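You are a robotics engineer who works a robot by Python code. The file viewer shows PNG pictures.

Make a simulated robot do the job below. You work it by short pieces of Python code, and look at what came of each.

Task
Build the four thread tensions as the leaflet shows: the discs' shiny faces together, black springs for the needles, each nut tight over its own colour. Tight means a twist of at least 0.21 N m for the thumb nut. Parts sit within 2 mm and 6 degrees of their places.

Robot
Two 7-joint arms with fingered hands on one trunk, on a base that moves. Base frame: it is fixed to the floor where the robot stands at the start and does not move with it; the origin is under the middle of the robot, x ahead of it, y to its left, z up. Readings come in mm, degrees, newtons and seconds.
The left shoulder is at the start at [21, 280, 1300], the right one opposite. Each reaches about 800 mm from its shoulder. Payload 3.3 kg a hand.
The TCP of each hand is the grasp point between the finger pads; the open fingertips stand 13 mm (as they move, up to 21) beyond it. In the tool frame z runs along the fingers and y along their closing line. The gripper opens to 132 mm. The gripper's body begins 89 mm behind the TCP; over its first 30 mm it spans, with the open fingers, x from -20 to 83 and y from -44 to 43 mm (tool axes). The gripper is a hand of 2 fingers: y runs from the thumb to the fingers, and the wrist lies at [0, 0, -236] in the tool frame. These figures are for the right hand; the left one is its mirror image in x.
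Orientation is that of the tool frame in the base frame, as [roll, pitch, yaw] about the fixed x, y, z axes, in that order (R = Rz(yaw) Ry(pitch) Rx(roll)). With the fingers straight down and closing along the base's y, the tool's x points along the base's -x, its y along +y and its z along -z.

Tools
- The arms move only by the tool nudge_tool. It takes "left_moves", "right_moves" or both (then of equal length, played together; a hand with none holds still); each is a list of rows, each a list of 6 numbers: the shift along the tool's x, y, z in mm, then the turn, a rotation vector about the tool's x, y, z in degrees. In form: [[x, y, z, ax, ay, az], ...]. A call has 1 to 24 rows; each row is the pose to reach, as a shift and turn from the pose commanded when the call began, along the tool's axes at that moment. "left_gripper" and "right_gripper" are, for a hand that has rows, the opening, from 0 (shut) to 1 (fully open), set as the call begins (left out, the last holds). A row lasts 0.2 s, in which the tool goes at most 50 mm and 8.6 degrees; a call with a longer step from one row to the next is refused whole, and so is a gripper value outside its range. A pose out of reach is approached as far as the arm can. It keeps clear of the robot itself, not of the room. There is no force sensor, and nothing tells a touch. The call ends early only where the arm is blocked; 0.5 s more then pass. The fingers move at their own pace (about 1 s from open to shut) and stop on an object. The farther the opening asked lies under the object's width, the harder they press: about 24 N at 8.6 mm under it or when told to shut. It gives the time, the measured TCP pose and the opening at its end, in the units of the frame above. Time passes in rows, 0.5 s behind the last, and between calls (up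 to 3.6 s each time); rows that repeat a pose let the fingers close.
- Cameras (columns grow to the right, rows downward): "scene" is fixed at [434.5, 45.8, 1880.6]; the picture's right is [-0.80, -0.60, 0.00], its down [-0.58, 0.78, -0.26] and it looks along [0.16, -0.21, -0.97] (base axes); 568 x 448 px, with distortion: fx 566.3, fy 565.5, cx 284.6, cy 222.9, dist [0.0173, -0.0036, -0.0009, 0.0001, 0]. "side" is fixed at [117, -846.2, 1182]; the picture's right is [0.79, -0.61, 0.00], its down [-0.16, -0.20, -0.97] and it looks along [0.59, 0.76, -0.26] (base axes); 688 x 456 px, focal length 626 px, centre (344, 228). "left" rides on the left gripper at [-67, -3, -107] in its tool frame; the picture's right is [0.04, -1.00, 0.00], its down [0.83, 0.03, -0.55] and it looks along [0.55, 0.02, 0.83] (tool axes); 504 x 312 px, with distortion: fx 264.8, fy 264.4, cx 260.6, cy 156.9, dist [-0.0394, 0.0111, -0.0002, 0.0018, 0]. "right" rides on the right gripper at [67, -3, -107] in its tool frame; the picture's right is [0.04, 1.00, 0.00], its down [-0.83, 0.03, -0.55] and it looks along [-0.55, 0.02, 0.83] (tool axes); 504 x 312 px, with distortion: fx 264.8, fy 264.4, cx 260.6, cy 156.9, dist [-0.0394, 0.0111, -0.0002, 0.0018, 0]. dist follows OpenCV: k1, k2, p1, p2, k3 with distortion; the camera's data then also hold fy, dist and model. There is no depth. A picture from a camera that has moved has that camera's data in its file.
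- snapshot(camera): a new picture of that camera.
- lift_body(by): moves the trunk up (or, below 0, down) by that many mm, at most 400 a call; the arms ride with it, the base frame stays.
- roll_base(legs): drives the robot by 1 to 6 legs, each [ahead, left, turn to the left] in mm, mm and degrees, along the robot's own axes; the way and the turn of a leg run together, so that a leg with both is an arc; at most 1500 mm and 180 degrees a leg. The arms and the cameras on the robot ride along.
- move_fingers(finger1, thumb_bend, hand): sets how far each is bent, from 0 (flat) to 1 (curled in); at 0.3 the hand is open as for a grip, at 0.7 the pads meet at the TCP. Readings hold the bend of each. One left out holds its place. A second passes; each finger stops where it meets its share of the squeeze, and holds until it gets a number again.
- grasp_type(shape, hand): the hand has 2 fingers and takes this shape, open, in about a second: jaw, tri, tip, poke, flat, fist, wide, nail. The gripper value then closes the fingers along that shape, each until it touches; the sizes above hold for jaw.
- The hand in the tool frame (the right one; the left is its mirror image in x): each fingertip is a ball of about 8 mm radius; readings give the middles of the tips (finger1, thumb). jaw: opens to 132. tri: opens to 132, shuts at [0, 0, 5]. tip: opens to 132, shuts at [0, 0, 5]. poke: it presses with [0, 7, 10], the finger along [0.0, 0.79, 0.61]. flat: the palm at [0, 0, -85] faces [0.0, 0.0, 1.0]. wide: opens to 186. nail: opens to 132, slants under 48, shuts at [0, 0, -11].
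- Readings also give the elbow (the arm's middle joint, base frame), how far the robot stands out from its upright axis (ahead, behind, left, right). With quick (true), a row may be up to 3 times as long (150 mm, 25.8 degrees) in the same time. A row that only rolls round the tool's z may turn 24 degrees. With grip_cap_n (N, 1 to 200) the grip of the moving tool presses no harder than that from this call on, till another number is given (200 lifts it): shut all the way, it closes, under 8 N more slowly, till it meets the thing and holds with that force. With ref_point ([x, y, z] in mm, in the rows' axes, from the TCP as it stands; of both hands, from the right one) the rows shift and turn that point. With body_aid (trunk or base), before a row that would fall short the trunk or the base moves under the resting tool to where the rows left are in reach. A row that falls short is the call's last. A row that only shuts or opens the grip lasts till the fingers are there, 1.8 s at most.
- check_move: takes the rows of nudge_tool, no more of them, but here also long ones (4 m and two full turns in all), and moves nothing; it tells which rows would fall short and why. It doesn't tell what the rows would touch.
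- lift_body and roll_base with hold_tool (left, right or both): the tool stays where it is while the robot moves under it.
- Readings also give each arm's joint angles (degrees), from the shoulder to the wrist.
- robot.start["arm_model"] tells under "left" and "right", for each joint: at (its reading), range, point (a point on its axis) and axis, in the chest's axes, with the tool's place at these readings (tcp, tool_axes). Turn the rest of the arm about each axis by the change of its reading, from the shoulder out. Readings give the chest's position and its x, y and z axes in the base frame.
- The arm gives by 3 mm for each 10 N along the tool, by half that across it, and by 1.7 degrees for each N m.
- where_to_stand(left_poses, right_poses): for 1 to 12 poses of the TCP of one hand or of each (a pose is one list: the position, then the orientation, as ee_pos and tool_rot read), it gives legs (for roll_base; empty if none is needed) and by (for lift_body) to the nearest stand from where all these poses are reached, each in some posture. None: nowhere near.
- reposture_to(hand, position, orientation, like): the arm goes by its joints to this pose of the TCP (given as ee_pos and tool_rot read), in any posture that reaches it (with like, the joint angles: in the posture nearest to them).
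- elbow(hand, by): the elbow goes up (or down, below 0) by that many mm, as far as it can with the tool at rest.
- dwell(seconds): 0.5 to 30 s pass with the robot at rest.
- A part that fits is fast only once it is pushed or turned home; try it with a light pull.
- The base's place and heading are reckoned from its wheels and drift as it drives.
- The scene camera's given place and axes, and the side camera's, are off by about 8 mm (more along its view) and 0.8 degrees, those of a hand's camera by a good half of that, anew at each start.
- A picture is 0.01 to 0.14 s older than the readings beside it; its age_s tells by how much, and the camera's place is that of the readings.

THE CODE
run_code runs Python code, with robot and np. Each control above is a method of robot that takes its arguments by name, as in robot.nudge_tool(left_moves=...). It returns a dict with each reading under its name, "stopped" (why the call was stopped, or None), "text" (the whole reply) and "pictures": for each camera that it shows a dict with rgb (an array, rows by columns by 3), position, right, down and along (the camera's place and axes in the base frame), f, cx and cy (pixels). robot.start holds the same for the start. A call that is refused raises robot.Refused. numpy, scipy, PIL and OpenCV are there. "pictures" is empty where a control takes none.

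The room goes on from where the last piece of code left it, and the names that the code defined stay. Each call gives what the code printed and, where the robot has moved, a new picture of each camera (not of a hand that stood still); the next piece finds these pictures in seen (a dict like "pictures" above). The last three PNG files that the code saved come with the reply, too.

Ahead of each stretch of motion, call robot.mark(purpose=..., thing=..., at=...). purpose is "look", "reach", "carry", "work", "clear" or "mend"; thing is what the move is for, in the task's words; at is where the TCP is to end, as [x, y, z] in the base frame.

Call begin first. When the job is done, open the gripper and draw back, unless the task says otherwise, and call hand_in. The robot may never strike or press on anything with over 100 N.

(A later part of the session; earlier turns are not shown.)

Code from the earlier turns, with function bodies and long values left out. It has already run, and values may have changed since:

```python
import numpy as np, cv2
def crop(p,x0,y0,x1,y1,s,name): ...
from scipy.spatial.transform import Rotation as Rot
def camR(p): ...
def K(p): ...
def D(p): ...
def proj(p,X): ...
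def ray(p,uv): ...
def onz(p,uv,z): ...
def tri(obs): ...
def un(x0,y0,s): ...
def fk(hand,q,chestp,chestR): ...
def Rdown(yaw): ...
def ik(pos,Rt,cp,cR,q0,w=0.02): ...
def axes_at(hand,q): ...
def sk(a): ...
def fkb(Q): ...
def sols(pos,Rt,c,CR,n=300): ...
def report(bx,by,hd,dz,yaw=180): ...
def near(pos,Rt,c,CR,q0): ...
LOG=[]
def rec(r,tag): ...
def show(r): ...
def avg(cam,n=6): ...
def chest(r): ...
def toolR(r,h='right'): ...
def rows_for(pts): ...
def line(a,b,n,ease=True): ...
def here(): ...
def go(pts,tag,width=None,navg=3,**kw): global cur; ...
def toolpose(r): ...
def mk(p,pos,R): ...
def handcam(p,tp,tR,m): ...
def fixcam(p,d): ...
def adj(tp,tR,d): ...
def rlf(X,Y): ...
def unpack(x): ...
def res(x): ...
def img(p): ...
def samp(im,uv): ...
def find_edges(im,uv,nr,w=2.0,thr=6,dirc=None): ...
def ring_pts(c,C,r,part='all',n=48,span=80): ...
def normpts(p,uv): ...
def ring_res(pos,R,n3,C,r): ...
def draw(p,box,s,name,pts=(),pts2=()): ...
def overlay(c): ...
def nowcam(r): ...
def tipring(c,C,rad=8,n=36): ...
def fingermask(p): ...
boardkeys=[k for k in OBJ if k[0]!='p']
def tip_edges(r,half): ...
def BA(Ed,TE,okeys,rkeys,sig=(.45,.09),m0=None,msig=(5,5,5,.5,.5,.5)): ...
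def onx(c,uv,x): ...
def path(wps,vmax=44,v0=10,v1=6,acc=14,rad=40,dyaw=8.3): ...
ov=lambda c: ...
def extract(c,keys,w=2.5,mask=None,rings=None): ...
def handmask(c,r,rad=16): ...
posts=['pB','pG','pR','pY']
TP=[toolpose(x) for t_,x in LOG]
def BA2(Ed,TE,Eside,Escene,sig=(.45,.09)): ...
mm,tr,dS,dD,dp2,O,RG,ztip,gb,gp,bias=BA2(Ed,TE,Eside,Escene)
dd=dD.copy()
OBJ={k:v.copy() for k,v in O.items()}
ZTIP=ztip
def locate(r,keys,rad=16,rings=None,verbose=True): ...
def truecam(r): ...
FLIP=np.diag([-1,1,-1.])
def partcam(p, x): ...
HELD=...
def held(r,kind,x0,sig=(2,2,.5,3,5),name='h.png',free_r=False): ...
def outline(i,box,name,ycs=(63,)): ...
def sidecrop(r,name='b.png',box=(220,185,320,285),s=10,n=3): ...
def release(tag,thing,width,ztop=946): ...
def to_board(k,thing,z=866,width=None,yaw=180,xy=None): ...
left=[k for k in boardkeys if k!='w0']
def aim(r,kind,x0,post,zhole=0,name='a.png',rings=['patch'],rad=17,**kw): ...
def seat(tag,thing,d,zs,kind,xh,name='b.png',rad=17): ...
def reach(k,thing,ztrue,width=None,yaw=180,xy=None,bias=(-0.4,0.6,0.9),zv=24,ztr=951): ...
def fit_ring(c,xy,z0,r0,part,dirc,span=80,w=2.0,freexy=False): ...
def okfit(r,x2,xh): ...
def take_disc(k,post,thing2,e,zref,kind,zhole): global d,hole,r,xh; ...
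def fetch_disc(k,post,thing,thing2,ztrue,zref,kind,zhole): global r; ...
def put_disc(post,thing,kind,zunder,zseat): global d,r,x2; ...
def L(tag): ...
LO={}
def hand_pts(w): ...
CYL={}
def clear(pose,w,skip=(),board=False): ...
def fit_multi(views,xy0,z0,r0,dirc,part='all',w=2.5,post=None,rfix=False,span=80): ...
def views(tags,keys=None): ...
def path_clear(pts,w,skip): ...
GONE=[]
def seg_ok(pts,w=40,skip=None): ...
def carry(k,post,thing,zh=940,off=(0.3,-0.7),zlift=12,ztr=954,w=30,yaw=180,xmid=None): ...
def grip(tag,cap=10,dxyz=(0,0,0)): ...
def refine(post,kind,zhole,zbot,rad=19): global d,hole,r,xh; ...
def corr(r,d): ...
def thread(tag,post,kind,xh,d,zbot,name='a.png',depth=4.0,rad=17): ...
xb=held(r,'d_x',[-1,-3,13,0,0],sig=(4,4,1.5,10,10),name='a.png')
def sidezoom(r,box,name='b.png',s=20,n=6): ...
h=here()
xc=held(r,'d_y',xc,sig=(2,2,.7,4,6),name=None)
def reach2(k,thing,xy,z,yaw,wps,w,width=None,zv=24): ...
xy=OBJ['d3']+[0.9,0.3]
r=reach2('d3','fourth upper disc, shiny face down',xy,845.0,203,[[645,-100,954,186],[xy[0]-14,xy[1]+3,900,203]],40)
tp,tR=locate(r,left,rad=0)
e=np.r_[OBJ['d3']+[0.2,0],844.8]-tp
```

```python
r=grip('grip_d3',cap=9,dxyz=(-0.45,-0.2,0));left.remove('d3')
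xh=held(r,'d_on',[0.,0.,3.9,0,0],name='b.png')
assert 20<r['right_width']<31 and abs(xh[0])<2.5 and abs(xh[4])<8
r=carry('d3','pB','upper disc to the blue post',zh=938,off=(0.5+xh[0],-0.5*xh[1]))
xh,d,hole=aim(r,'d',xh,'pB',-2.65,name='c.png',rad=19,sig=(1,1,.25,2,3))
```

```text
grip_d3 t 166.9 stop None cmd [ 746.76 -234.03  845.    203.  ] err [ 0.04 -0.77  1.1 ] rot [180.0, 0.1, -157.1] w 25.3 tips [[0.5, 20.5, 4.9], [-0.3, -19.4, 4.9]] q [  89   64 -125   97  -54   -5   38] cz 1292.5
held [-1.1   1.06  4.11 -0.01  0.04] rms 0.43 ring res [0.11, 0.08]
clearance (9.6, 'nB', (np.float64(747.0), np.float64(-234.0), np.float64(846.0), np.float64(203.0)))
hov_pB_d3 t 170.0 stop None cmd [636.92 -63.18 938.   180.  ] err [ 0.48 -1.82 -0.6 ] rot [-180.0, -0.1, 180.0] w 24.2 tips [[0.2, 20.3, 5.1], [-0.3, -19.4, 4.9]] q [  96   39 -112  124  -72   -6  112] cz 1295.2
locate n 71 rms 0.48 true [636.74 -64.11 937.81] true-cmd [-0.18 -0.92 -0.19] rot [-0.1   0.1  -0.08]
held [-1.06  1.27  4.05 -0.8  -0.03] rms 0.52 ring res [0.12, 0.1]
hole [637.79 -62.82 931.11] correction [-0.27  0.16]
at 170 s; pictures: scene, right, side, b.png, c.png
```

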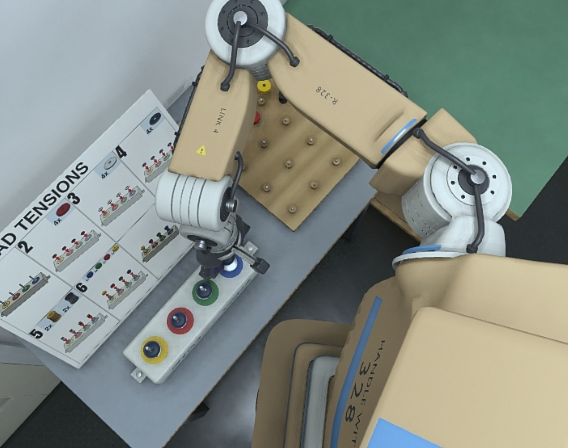

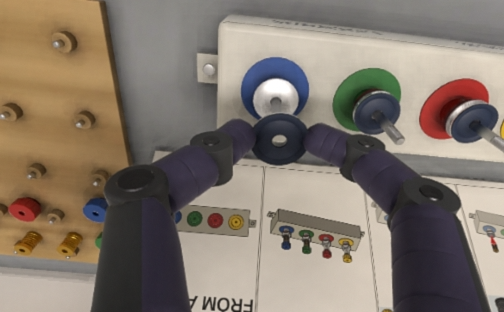

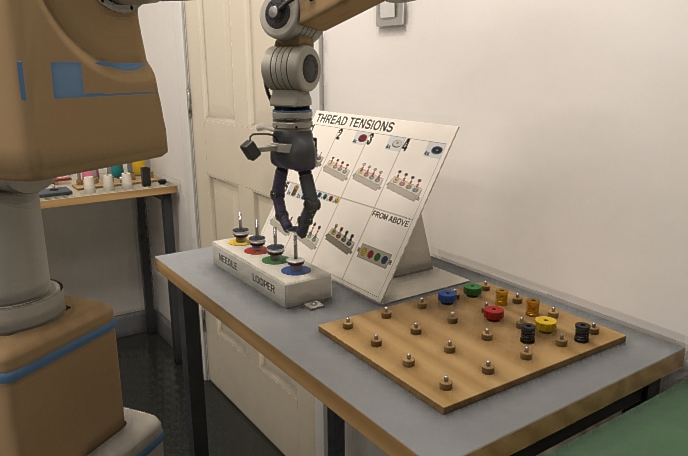

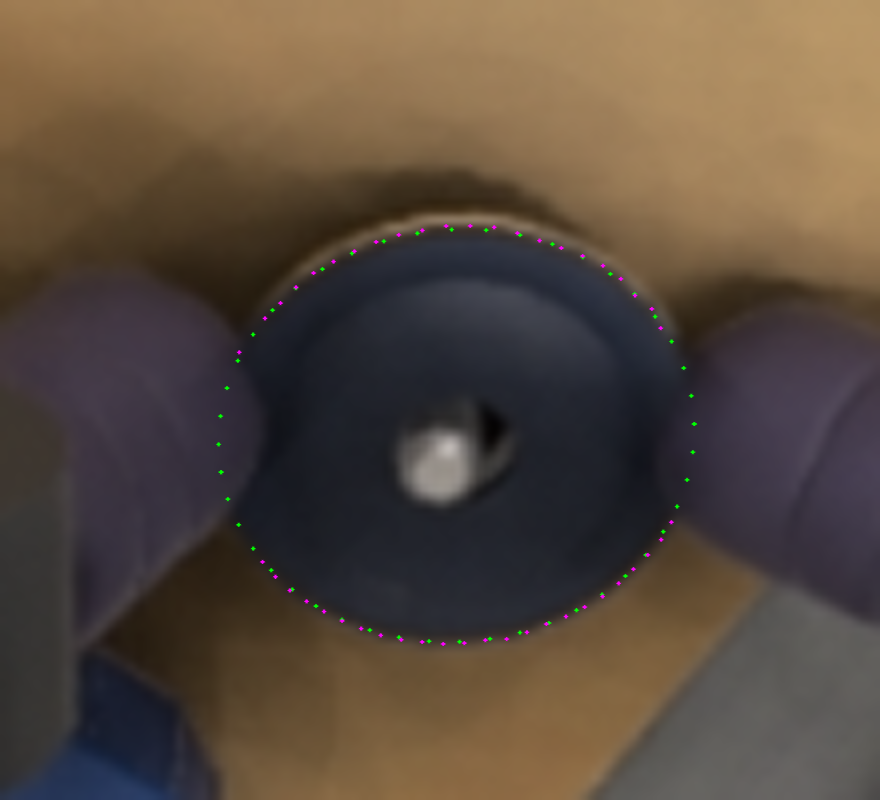

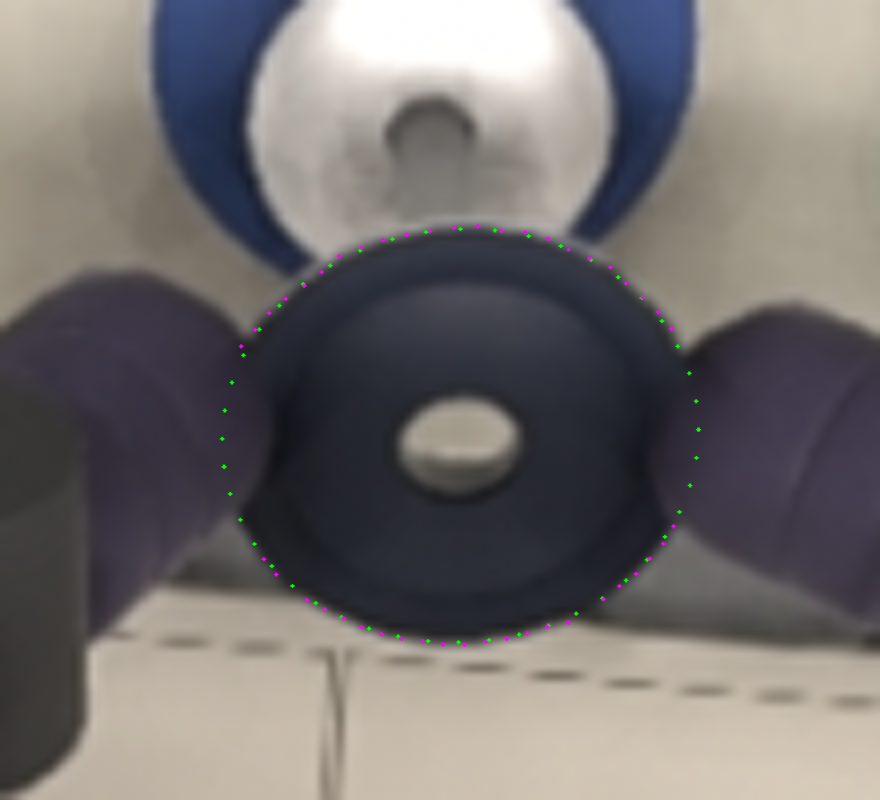

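```python
put_disc('pB','upper disc onto the lower disc, blue post','d',2.65,885.0)
sidezoom(r,(220,205,320,280),s=12,n=10)
crop(L('at_d0')['pictures']['right'],220,165,400,312,7,'c.png')
```

```text
on_pBd t 171.2 stop None cmd [636.86 -63.55 925.26 180.  ] err [-1.56 -0.95  0.14] rot [-180.0, -0.1, 180.0] w 24.2 tips [[0.2, 20.3, 5.1], [-0.3, -19.4, 4.9]] q [  94   38 -113  122  -71   -8  112] cz 1295.3
locate n 63 rms 0.51 true [635.75 -63.61 925.51] true-cmd [-1.11 -0.06  0.25] rot [-0.16  0.09 -0.06]
held [-1.33  1.15  4.04 -0.99 -1.35] rms 0.66 ring res [0.11, 0.09]
shift in hand [-0.27 -0.12 -0.   -0.19 -1.31] off post [-0.45  0.18]
seat_dpB t 172.4 stop None cmd [637.28 -63.66 891.8  180.  ] err [0.32 0.16 1.2 ] rot [-180.0, -0.2, -179.9] w 23.8 tips [[0.2, 20.3, 5.1], [0.2, -17.5, 5.5]] q [  89   38 -114  118  -68  -12  108] cz 1295.3
locate n 46 rms 0.54 true [636.64 -63.95 892.16] true-cmd [-0.64 -0.29  0.37] rot [-0.03  0.19 -0.01]
held [-1.32  1.42  4.57 -0.43 -2.89] rms 0.69 ring res [0.1, 0.07]
part at [637.95 -62.53 887.59]
rel_dpB t 174.5 stop None cmd [637.28 -63.66 946.   180.  ] err [0.02 1.26 1.7 ] rot [179.9, -0.1, 180.0] w 40.3 tips [[0.2, 28.0, 4.4], [0.0, -27.4, 4.9]] q [  99   38 -114  125  -71   -4  114] cz 1293.8
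at 174 s; pictures: scene, right, side, a.png, b.png, c.png
```

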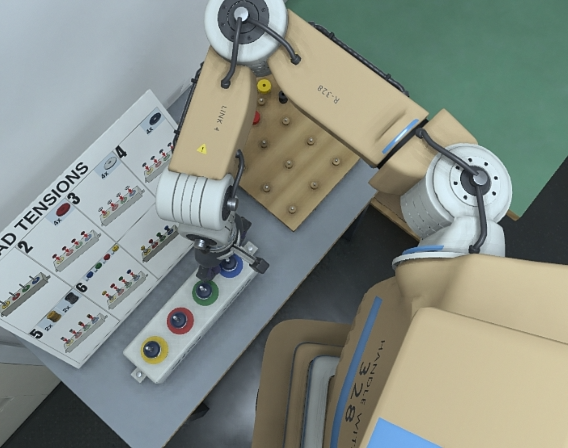

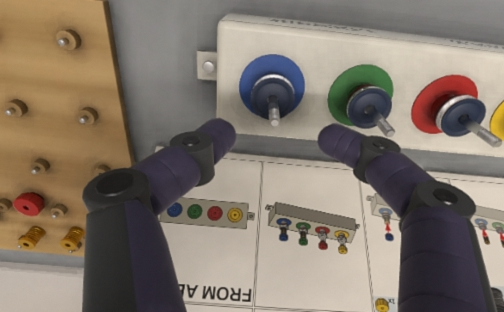

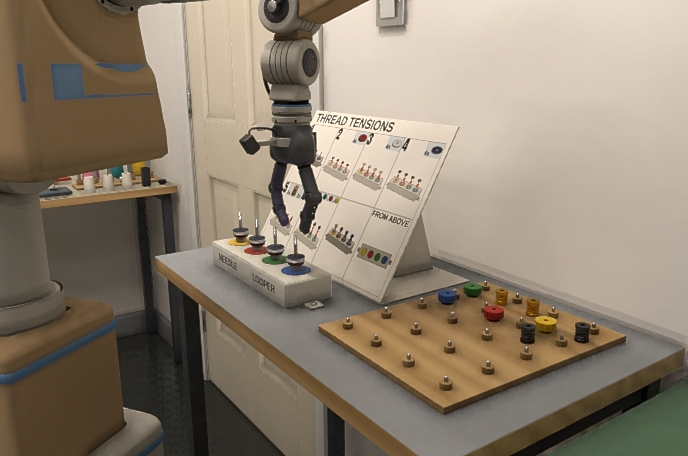

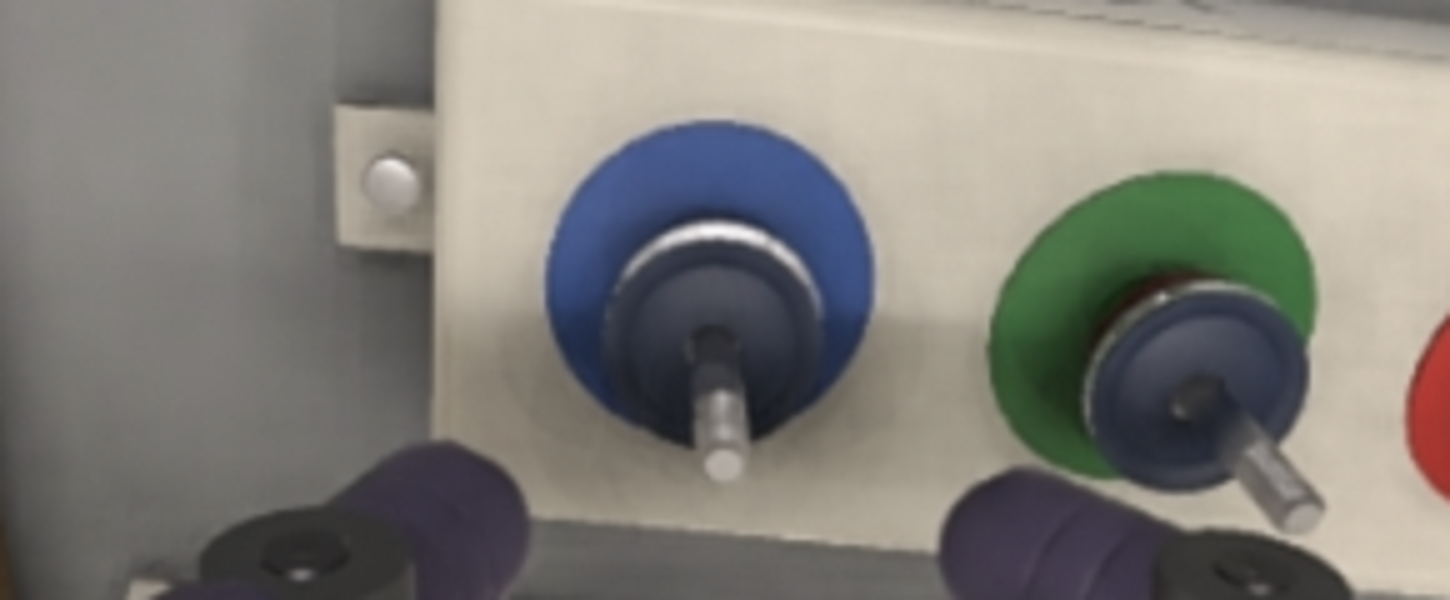

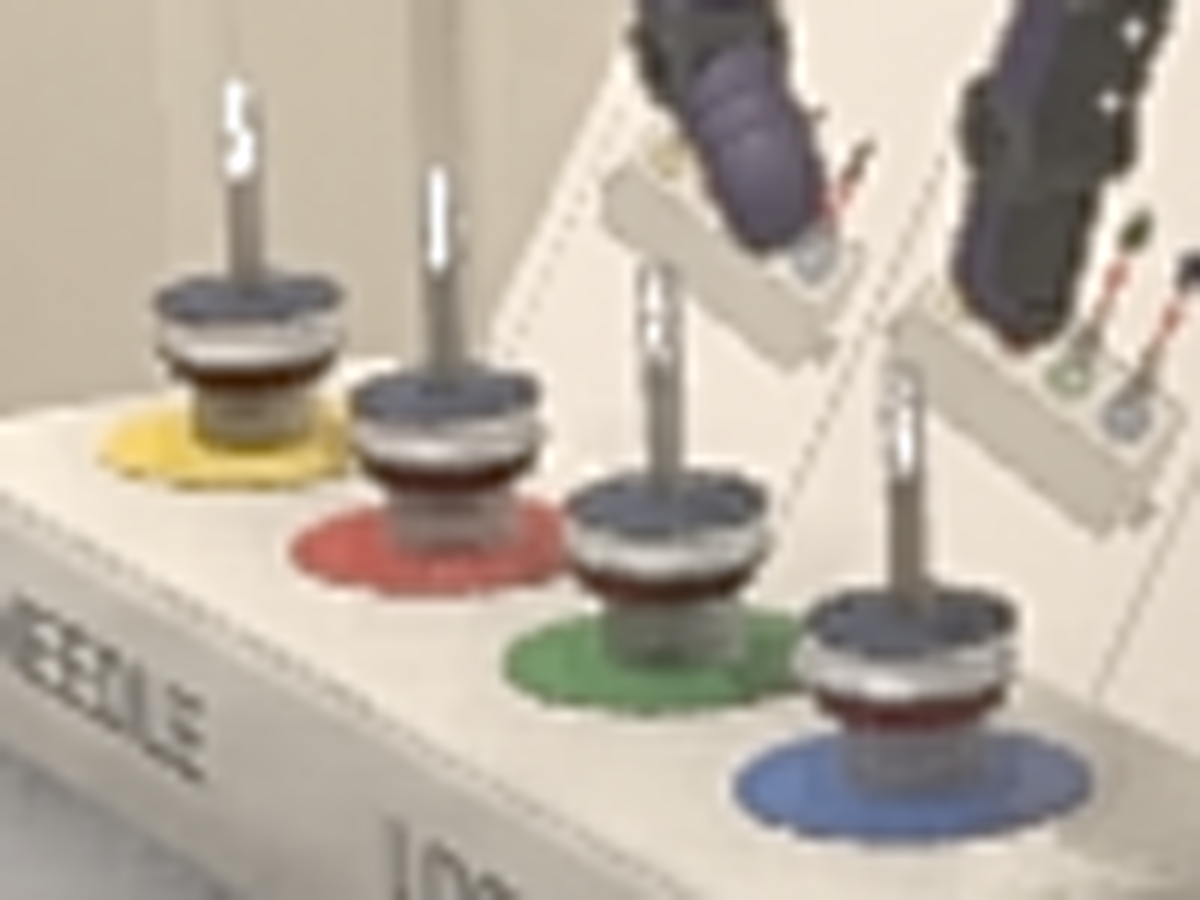

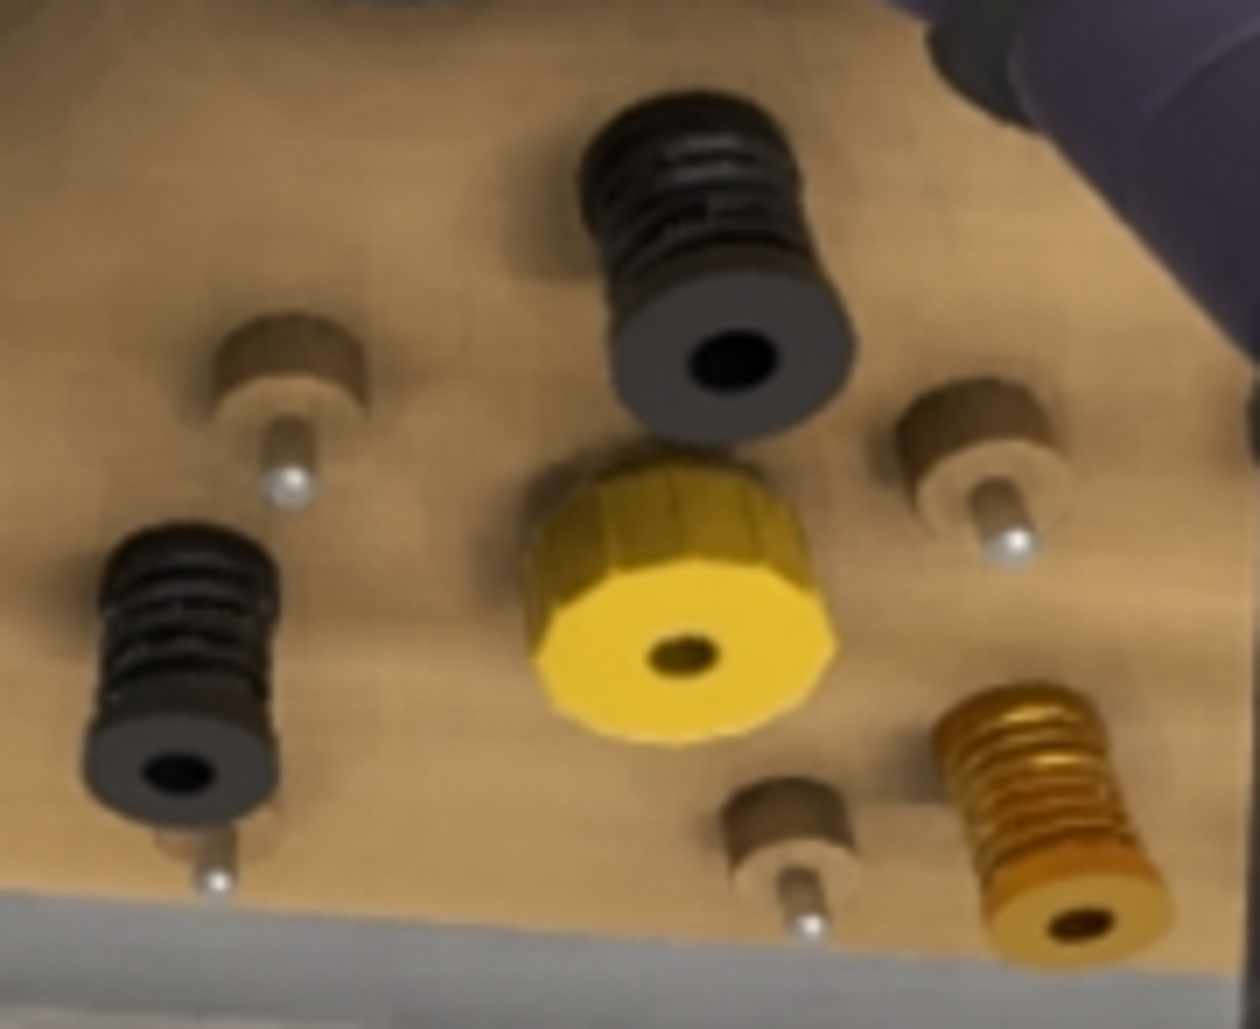

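```python
locate(LOG[3][1],boardkeys,rad=0,verbose=False)
LOG[2][1]['true']=adj(*TP[2],dp2[2])
tags=['rep','hov_w0','hov_w1','at_s0','at_s1','at_s2','at_s3','at_d0','at_d1','at_d2','at_d3','hov_pB_w3','hov_pB_s3']
VV=views(tags)
sideA=fixcam(LOG[7][1]['pictures']['side'],dd)
def visible(c,X):
    xc=camR(c)@(X-c['position'])
    if xc[2]<50 or abs(xc[0]/xc[2])>1.05 or abs(xc[1]/xc[2])>0.65: return False
    u=proj(c,X)[0];i,j=int(round(u[1])),int(round(u[0]))
    return 8<i<304 and 8<j<496 and not c['mask'][i-6:i+7,j-6:j+7].any()
TOP={}
for k in ['k1','k0','g0','g1','nY','nR','nG','nB']:
    vs=[c for c in VV if visible(c,LO[k])]
    x,e=fit_multi(vs,LO[k][:2],LO[k][2],3.4,(1,1,1),w=2.0);TOP[k]=x;print(k,len(vs),x,e,x[:3]-LO[k])
c=VV[7]
print('outer',fit_ring(c,TOP['k1'][:2],851.3,9.5,'far',(1,1,1)),fit_multi([c,VV[4],VV[3],VV[8]],TOP['k1'][:2],851.3,9.5,(1,1,1),part='far',span=100))
print('base',fit_multi([c,VV[4],VV[3],VV[8]],TOP['k1'][:2],830,9.5,(1,1,1),part='near',span=75,rfix=True))
```

```text
k1 7 [ 770.64 -403.61  850.91    3.28] 0.58 [ 0.27  0.16 -0.23]
k0 2 [ 828.49 -446.02  850.12    3.31] 0.83 [ 0.75 -0.37 -0.62]
g0 6 [ 849.87 -353.48  850.95    3.26] 0.95 [-0.57 -0.13  0.3 ]
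g1 6 [ 847.09 -299.96  851.13    3.26] 0.78 [-0.85 -0.2   0.2 ]
nY 5 [ 816.16 -399.08  844.6     3.09] 0.52 [ 0.3  -0.18 -0.22]
nR 9 [ 791.74 -330.54  845.35    3.06] 0.91 [-0.24 -0.05  0.09]
nG 3 [ 840.4  -249.82  845.28    2.99] 0.44 [-0.24 -0.2   0.01]
nB 7 [ 787.37 -246.02  845.35    3.06] 0.61 [-0.07  0.03 -0.34]
outer (array([851.  ,   9.41]), np.float64(0.2996396241987547)) (array([ 770.79, -403.56,  850.69,    9.42]), 0.61)
base (array([ 770.53, -403.59,  829.14,    9.45]), 0.56)
at 174 s; pictures: none, as the robot has not moved
```

```python
TOP['k0'][:2]=[828.6,-445.9]
for k in TOP: CYL[k]=(TOP[k][:2],)+CYL[k][1:]
g=list(GONE)
for k in ['k1','k0','g0','g1']:
    g.append(k);print(k,[(yw,)+clear([*CYL[k][0],847,yw],30,g) for yw in range(120,200,10)])
HELD['k']=[(0,9.41,'far',50,None,0),(0,3.28,'all',80,(1,1,1),0),(-21.7,9.45,'near',65,(1,1,1),0)]
GONE.append('k1')
xy=TOP['k1'][:2]+[0.8,0.3]
r=reach2('k1','first black spring',xy,847.2,175,[[645,-105,954,180],[xy[0]-8,xy[1]+14,912,175]],31,width=30,zv=30)
xh=held(r,'k',[0,0,-4,0,0],sig=(2,2,.7,.3,.3),name='b.png')
```

```text
k1 [(120, 0.2, 'nY'), (130, 4.4, 'nY'), (140, 4.7, 'pin3'), (150, 5.6, 'peg3'), (160, 8.5, 'peg3'), (170, 12.8, 'peg3'), (180, 12.3, 'peg1'), (190, 7.8, 'peg1')]
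k0 [(120, 0.7, 'peg0'), (130, 4.3, 'peg0'), (140, 8.2, 'peg0'), (150, 11.6, 'nY'), (160, 6.8, 'nY'), (170, 2.6, 'nY'), (180, -0.6, 'nY'), (190, -2.3, 'nY')]
g0 [(120, 10.8, 'nY'), (130, 8.3, 'nY'), (140, 7.0, 'nY'), (150, 7.3, 'nY'), (160, 7.6, 'g1'), (170, 3.8, 'g1'), (180, 1.9, 'g1'), (190, -1.0, 'peg2')]
g1 [(120, 4.7, 'peg5'), (130, 9.3, 'peg5'), (140, 13.3, 'peg5'), (150, 9.8, 'nG'), (160, 5.3, 'nG'), (170, 1.8, 'nG'), (180, -0.3, 'nG'), (190, -0.7, 'nG')]
clearance (12.2, 'pB', (np.float64(642.0), np.float64(-87.0), np.float64(950.0), np.float64(180.0)))
at_k1 t 178.1 stop None cmd [ 771.44 -403.31  847.2   175.  ] err [ 0.16 -1.69 -2.3 ] rot [180.0, 0.0, 175.1] w 28.4 tips [[0.3, 22.8, 5.0], [-0.7, -22.5, 5.1]] q [  87   80 -126   77  -52    8   34] cz 1290.1
held [ 0.47  0.6  -7.15 -0.1  -0.03] rms 0.92 ring res [0.0, 0.12, -0.02]
at 178 s; pictures: scene, right, side, b.png
```

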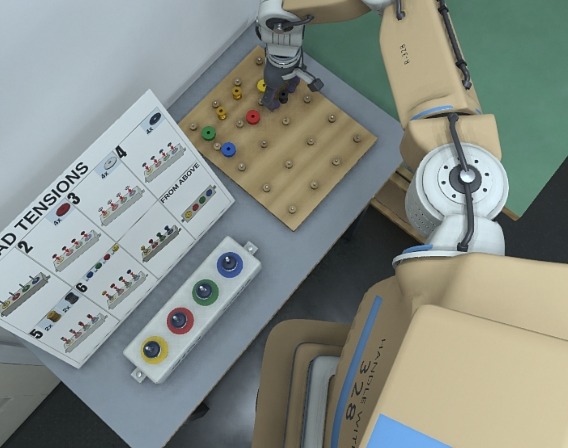

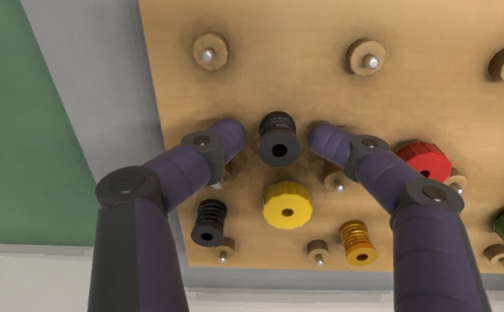

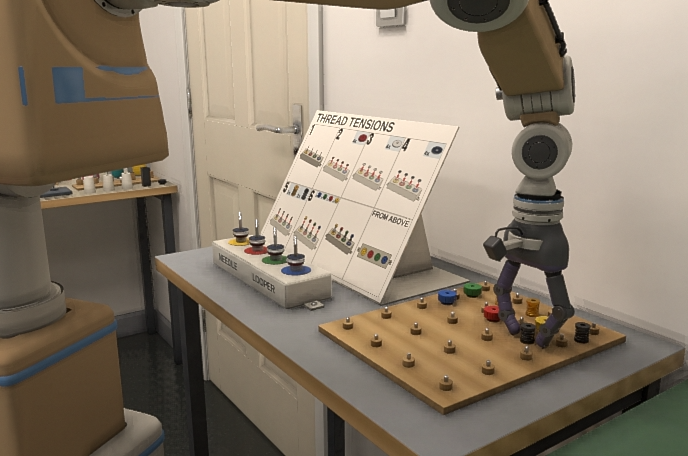

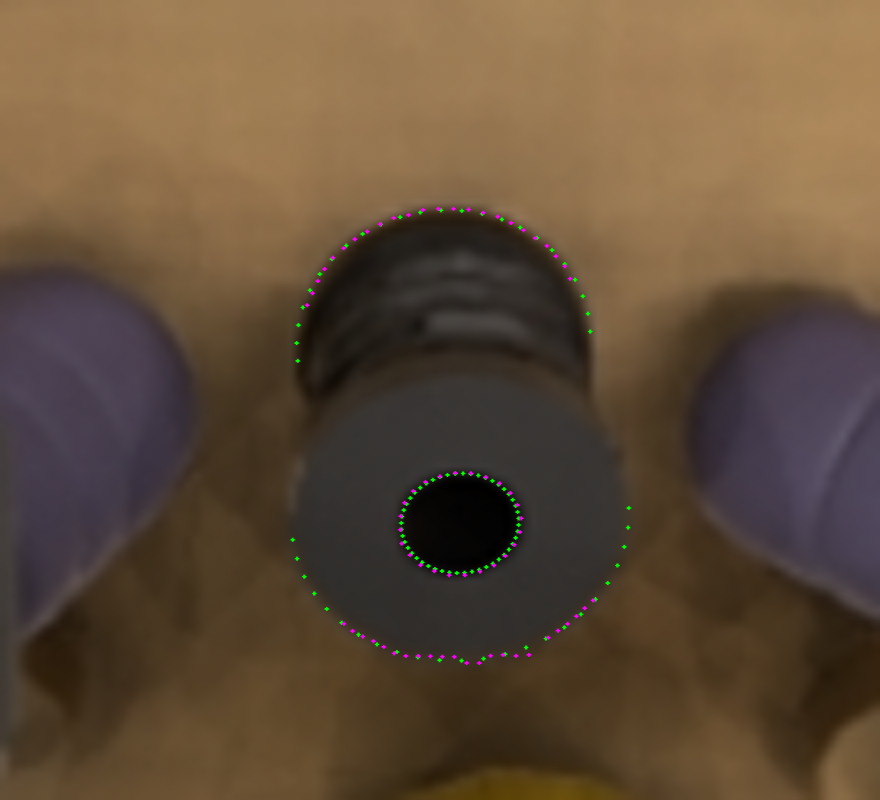

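```python
HELD['k']=[(0,9.41,'far',45,None,0),(0,3.38,'all',80,(1,1,1),0),(-21.7,9.45,'near',60,(1,1,1),0)]
print(held(r,'k',[0,0,-6,0,0],sig=(2,2,1,.3,.3),name=None))
r=grip('grip_k1',cap=10,dxyz=(0,0.4,0.7))
xh=held(r,'k',[0,0,-6,0,0],sig=(2,2,.7,3,3),name='b.png')
assert 10<r['right_width']<21 and abs(xh[0])<2.5 and abs(xh[4])<5
r=carry('k1','pY','black spring to the yellow post',zh=947,off=(0.5+xh[0],-0.5*xh[1]),ztr=958,zlift=16,w=20)
xh,d,hole=aim(r,'k',xh,'pY',-21.7,name='c.png',rad=16,sig=(1,1,.4,2,3))
sidezoom(r,(215,180,275,255),'a.png',s=14)
```

```text
held [ 0.42  0.61 -7.11 -0.11  0.14] rms 0.67 ring res [0.01, 0.02, -0.0]
[ 0.42  0.61 -7.11 -0.11  0.14]
grip_k1 t 179.2 stop None cmd [ 771.44 -402.91  847.9   175.  ] err [ 0.96  0.41 -0.  ] rot [180.0, 0.0, 175.1] w 12.8 tips [[0.4, 15.0, 5.3], [0.3, -13.3, 4.7]] q [  88   80 -126   77  -52    8   34] cz 1290.0
held [ 0.38  1.38 -6.61  0.84  0.09] rms 0.70 ring res [0.03, 0.01, -0.02]
clearance (15.6, 'peg1', (np.float64(771.0), np.float64(-403.0), np.float64(849.0), np.float64(175.0)))
hov_pY_k1 t 183.4 stop None cmd [650.02 134.21 947.   180.  ] err [-1.92  1.99  2.2 ] rot [180.0, 0.1, 179.7] w 12.5 tips [[0.4, 14.0, 5.5], [-0.1, -12.6, 4.9]] q [  96    1 -111   75  -71   10  105] cz 1297.4
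locate n 92 rms 0.48 true [648.59 136.53 949.2 ] true-cmd [-1.43  2.32  2.2 ] rot [-0.11 -0.12 -0.3 ]
held [-0.81  1.91 -5.24  0.09 -0.74] rms 0.96 ring res [-0.06, 0.06, -0.06]
hole [649.73 138.37 932.73] correction [-0.59 -3.47]
at 183 s; pictures: scene, right, side, b.png, c.png, a.png
```

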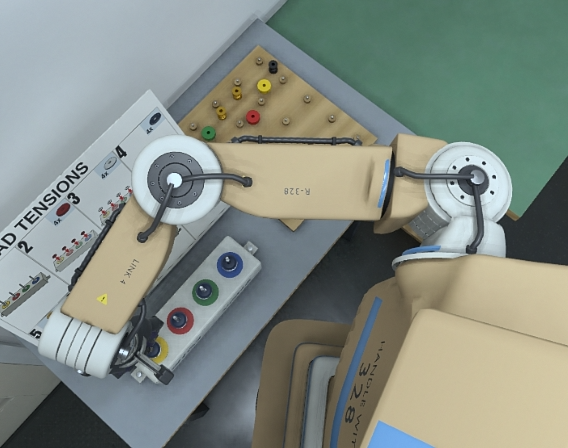

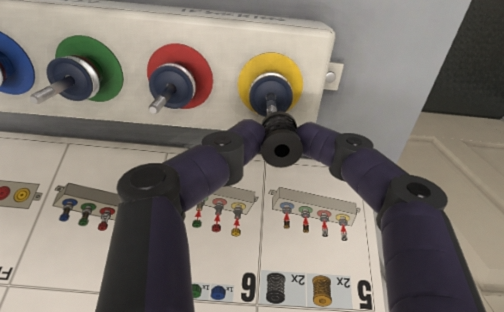

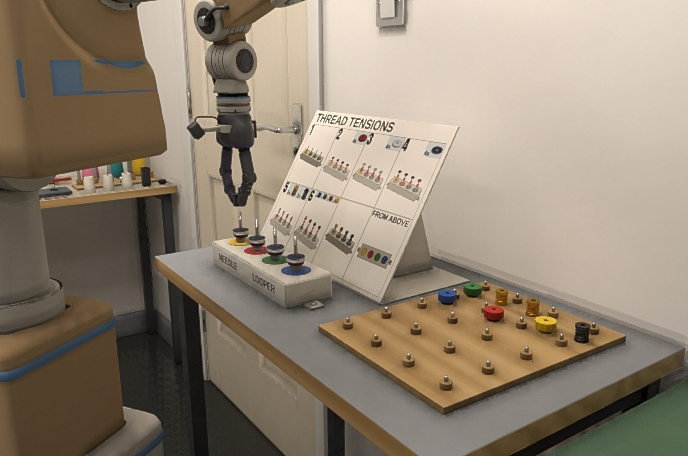

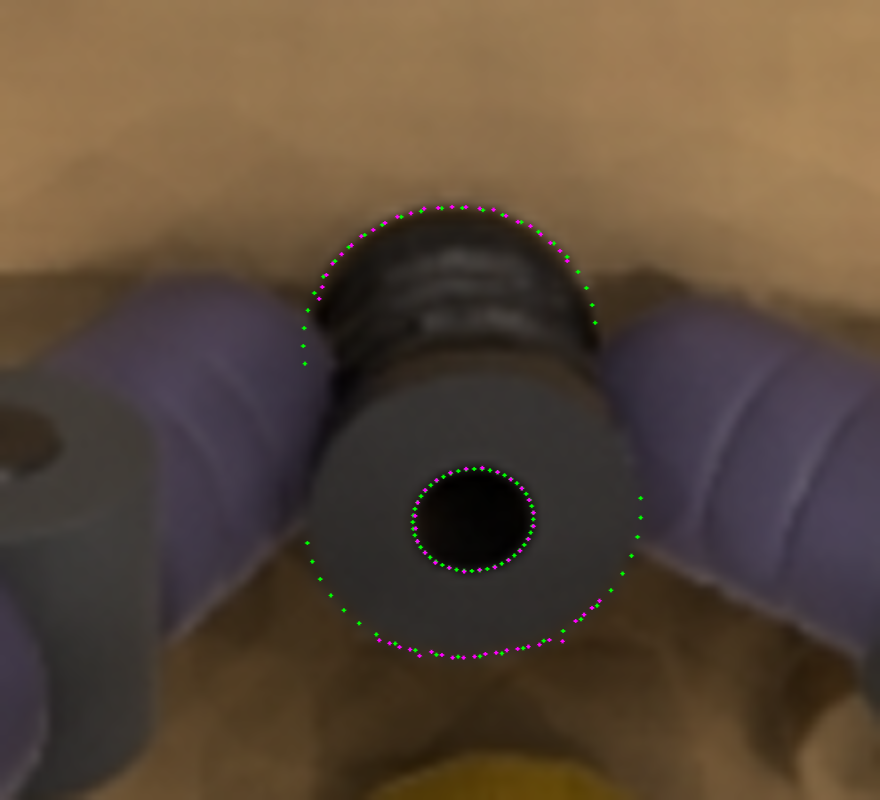

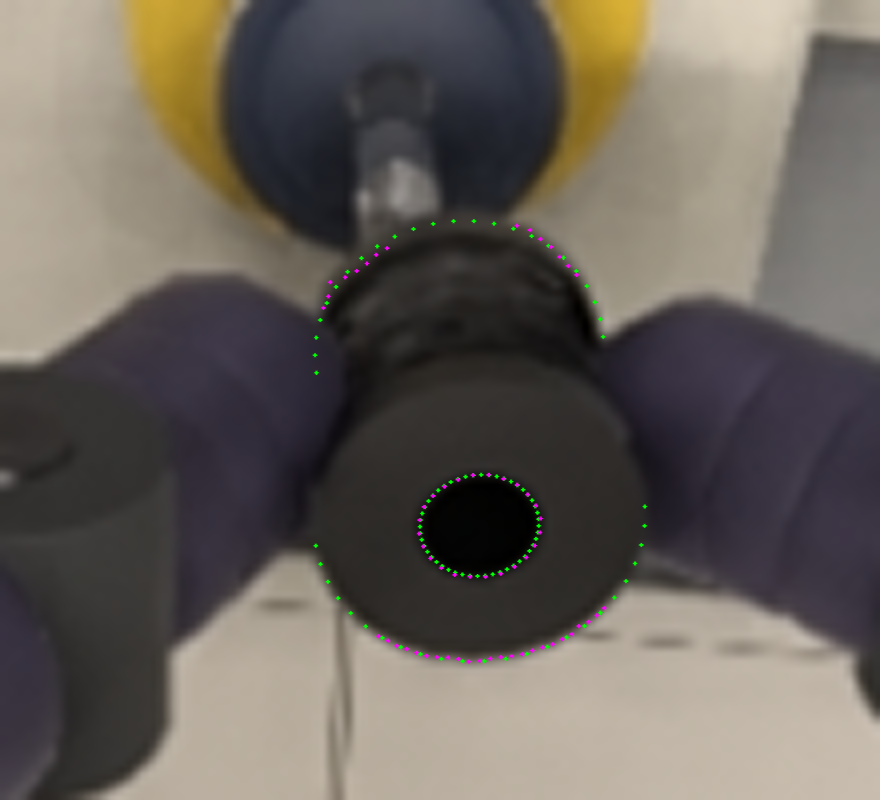

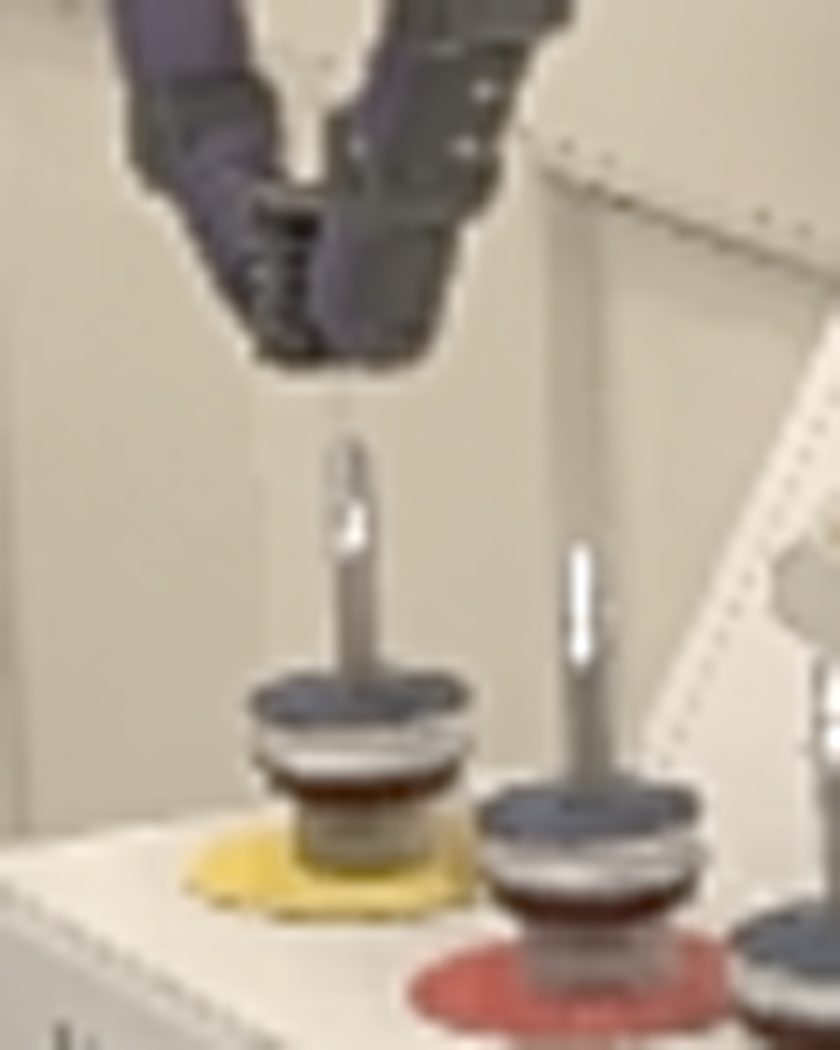

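```python
HELD['k']=[(0,9.41,'far',45,None,-0.1),(0,3.40,'all',80,(1,1,1),0),(-21.7,9.45,'near',60,(1,1,1),-0.1)]
xh=np.array([-0.35,1.9,-6.0,0,-0.7])
def side_overlay(r,x,rings,box,name,post=None,s=20):
    tp,tR=r['true'];r['pictures']['side']=avg('side',8);cs=fixcam(r['pictures']['side'],dd)
    Rp=tR@Rot.from_rotvec(np.radians([x[3],x[4],0])).as_matrix()@FLIP;th=np.linspace(0,2*np.pi,24)
    o=[proj(cs,(tp+tR@x[:3])+np.c_[rad*np.cos(th),rad*np.sin(th),z+0*th]@Rp.T) for z,rad in rings]
    im=dict(cs);im['rgb']=np.clip(255*(cs['f32']/245)**0.65,0,255).astype(np.uint8)
    draw(im,box,s,name,o,[ring_pts(cs,np.r_[OBJ[post],z],3,n=10)[0] for z in (ZTIP-1,905)] if post else [])
refine('pY','k',-21.7,15.7,rad=16)
side_overlay(r,xh,[(0,9.5),(-21.7,9.5)],(220,185,265,235),'a.png','pY')
```

```text
fine_pYk t 184.9 stop None cmd [648.89 132.17 941.27 180.  ] err [0.91 0.33 0.23] rot [179.9, 0.2, 179.7] w 12.5 tips [[0.4, 14.0, 5.5], [-0.1, -12.6, 4.9]] q [  95    2 -111   76  -71    9  105] cz 1297.4
locate n 90 rms 0.50 true [648.86 132.46 941.91] true-cmd [-0.03  0.29  0.64] rot [-0.   -0.18 -0.33]
held [-0.97  1.96 -4.95  0.51 -2.49] rms 0.82 ring res [-0.14, 0.03, -0.05]
hole [650.83 134.22 925.19] correction [-1.7   0.68]
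at 185 s; pictures: scene, right, side, c.png, a.png
```

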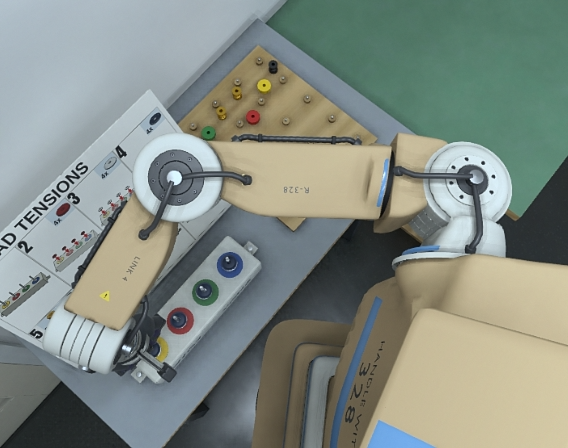

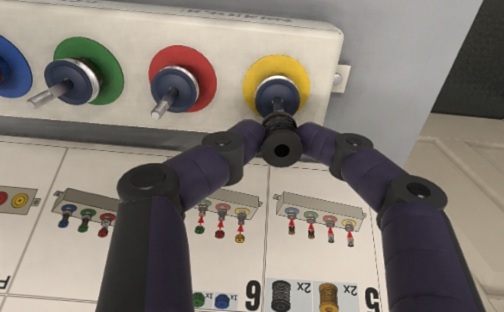

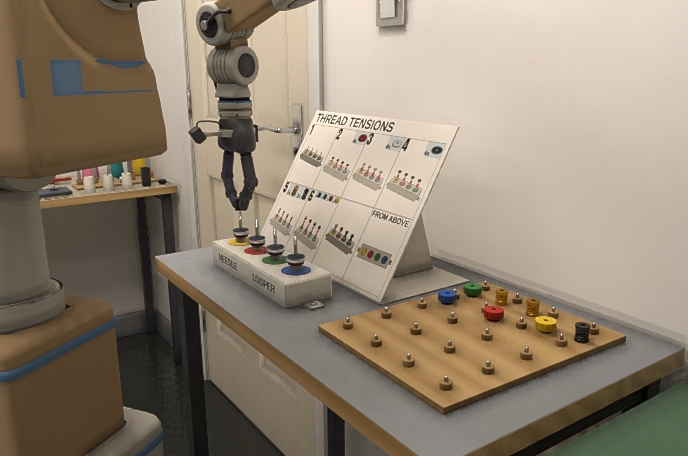

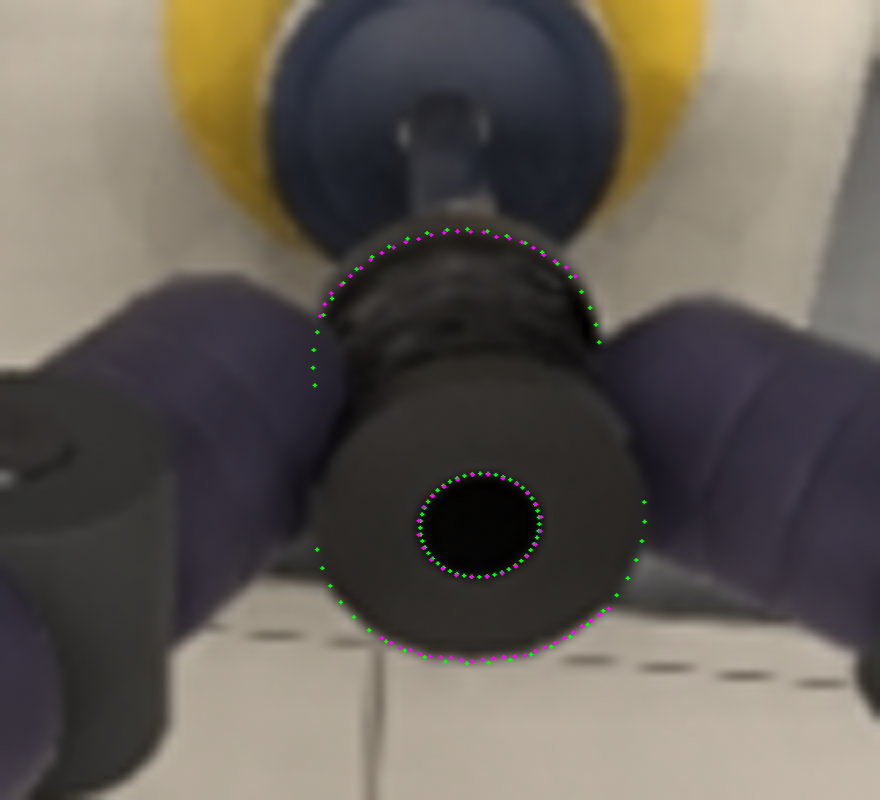

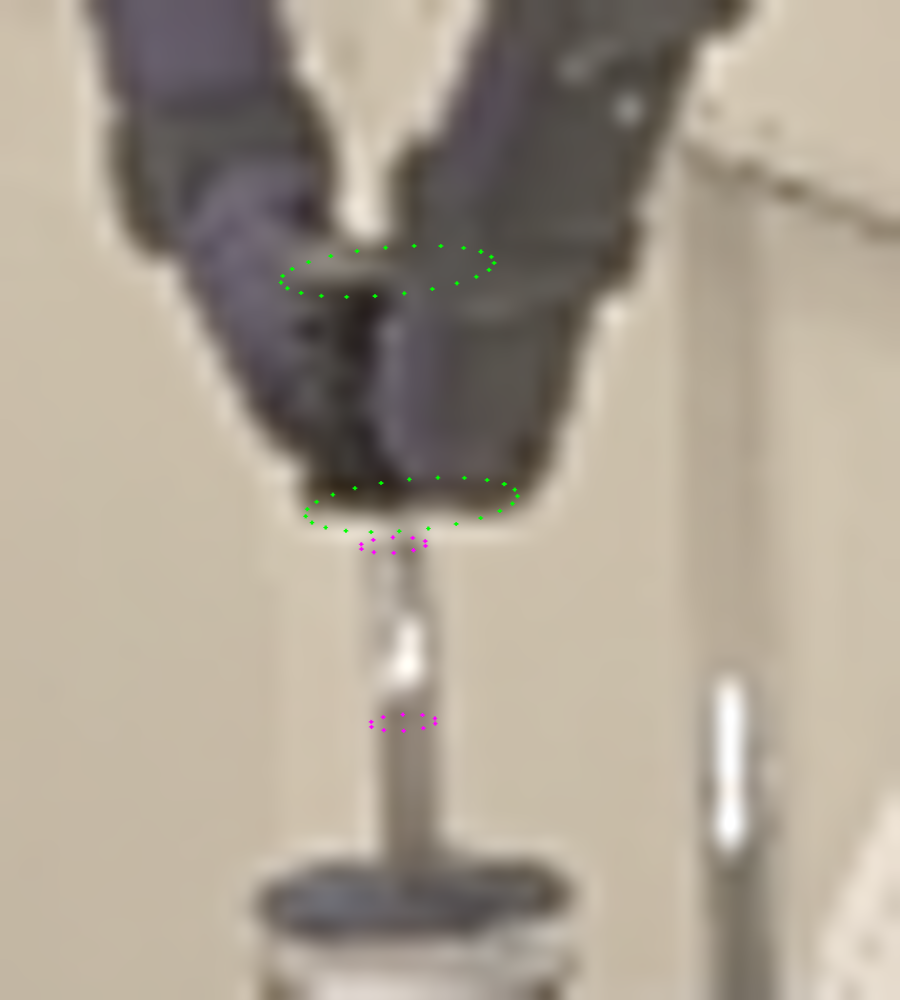

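```python
xh=np.array([-0.35,1.87,-6.1,0.3,0])
HELD['k_t']=HELD['k'][:2]
h=here();xy=h[:2]+corr(r,np.array([-0.1,0.6]));zc=ZTIP+15.6
r=go([[*xy,z,180] for z in (zc+1.2,zc-0.8,zc-3,zc-6)],'on_pYk')
tp,tR=locate(r,posts,rings=['patch'],rad=16);x2=held(r,'k_t',xh,sig=(2,2,.15,1,1),name='a.png');print(tp+tR@x2[:3]-np.r_[OBJ['pY'],0])
side_overlay(r,x2,[(0,9.5),(-21.7,9.5)],(220,185,265,235),'b.png','pY')
```

```text
on_pYk t 185.9 stop None cmd [649.09 132.97 932.17 180.  ] err [-0.69 -0.97  0.83] rot [179.9, 0.2, 179.7] w 12.5 tips [[0.4, 14.0, 5.5], [-0.1, -12.6, 4.9]] q [  94    1 -112   75  -70    8  105] cz 1297.4
locate n 87 rms 0.61 true [648.47 133.37 933.48] true-cmd [-0.62  0.4   1.32] rot [-0.07 -0.16 -0.33]
held [-0.29  1.79 -6.11  0.17 -0.12] rms 0.55 ring res [-0.05, 0.03]
[ -0.38   0.26 939.59]
at 186 s; pictures: scene, right, side, a.png, b.png
```

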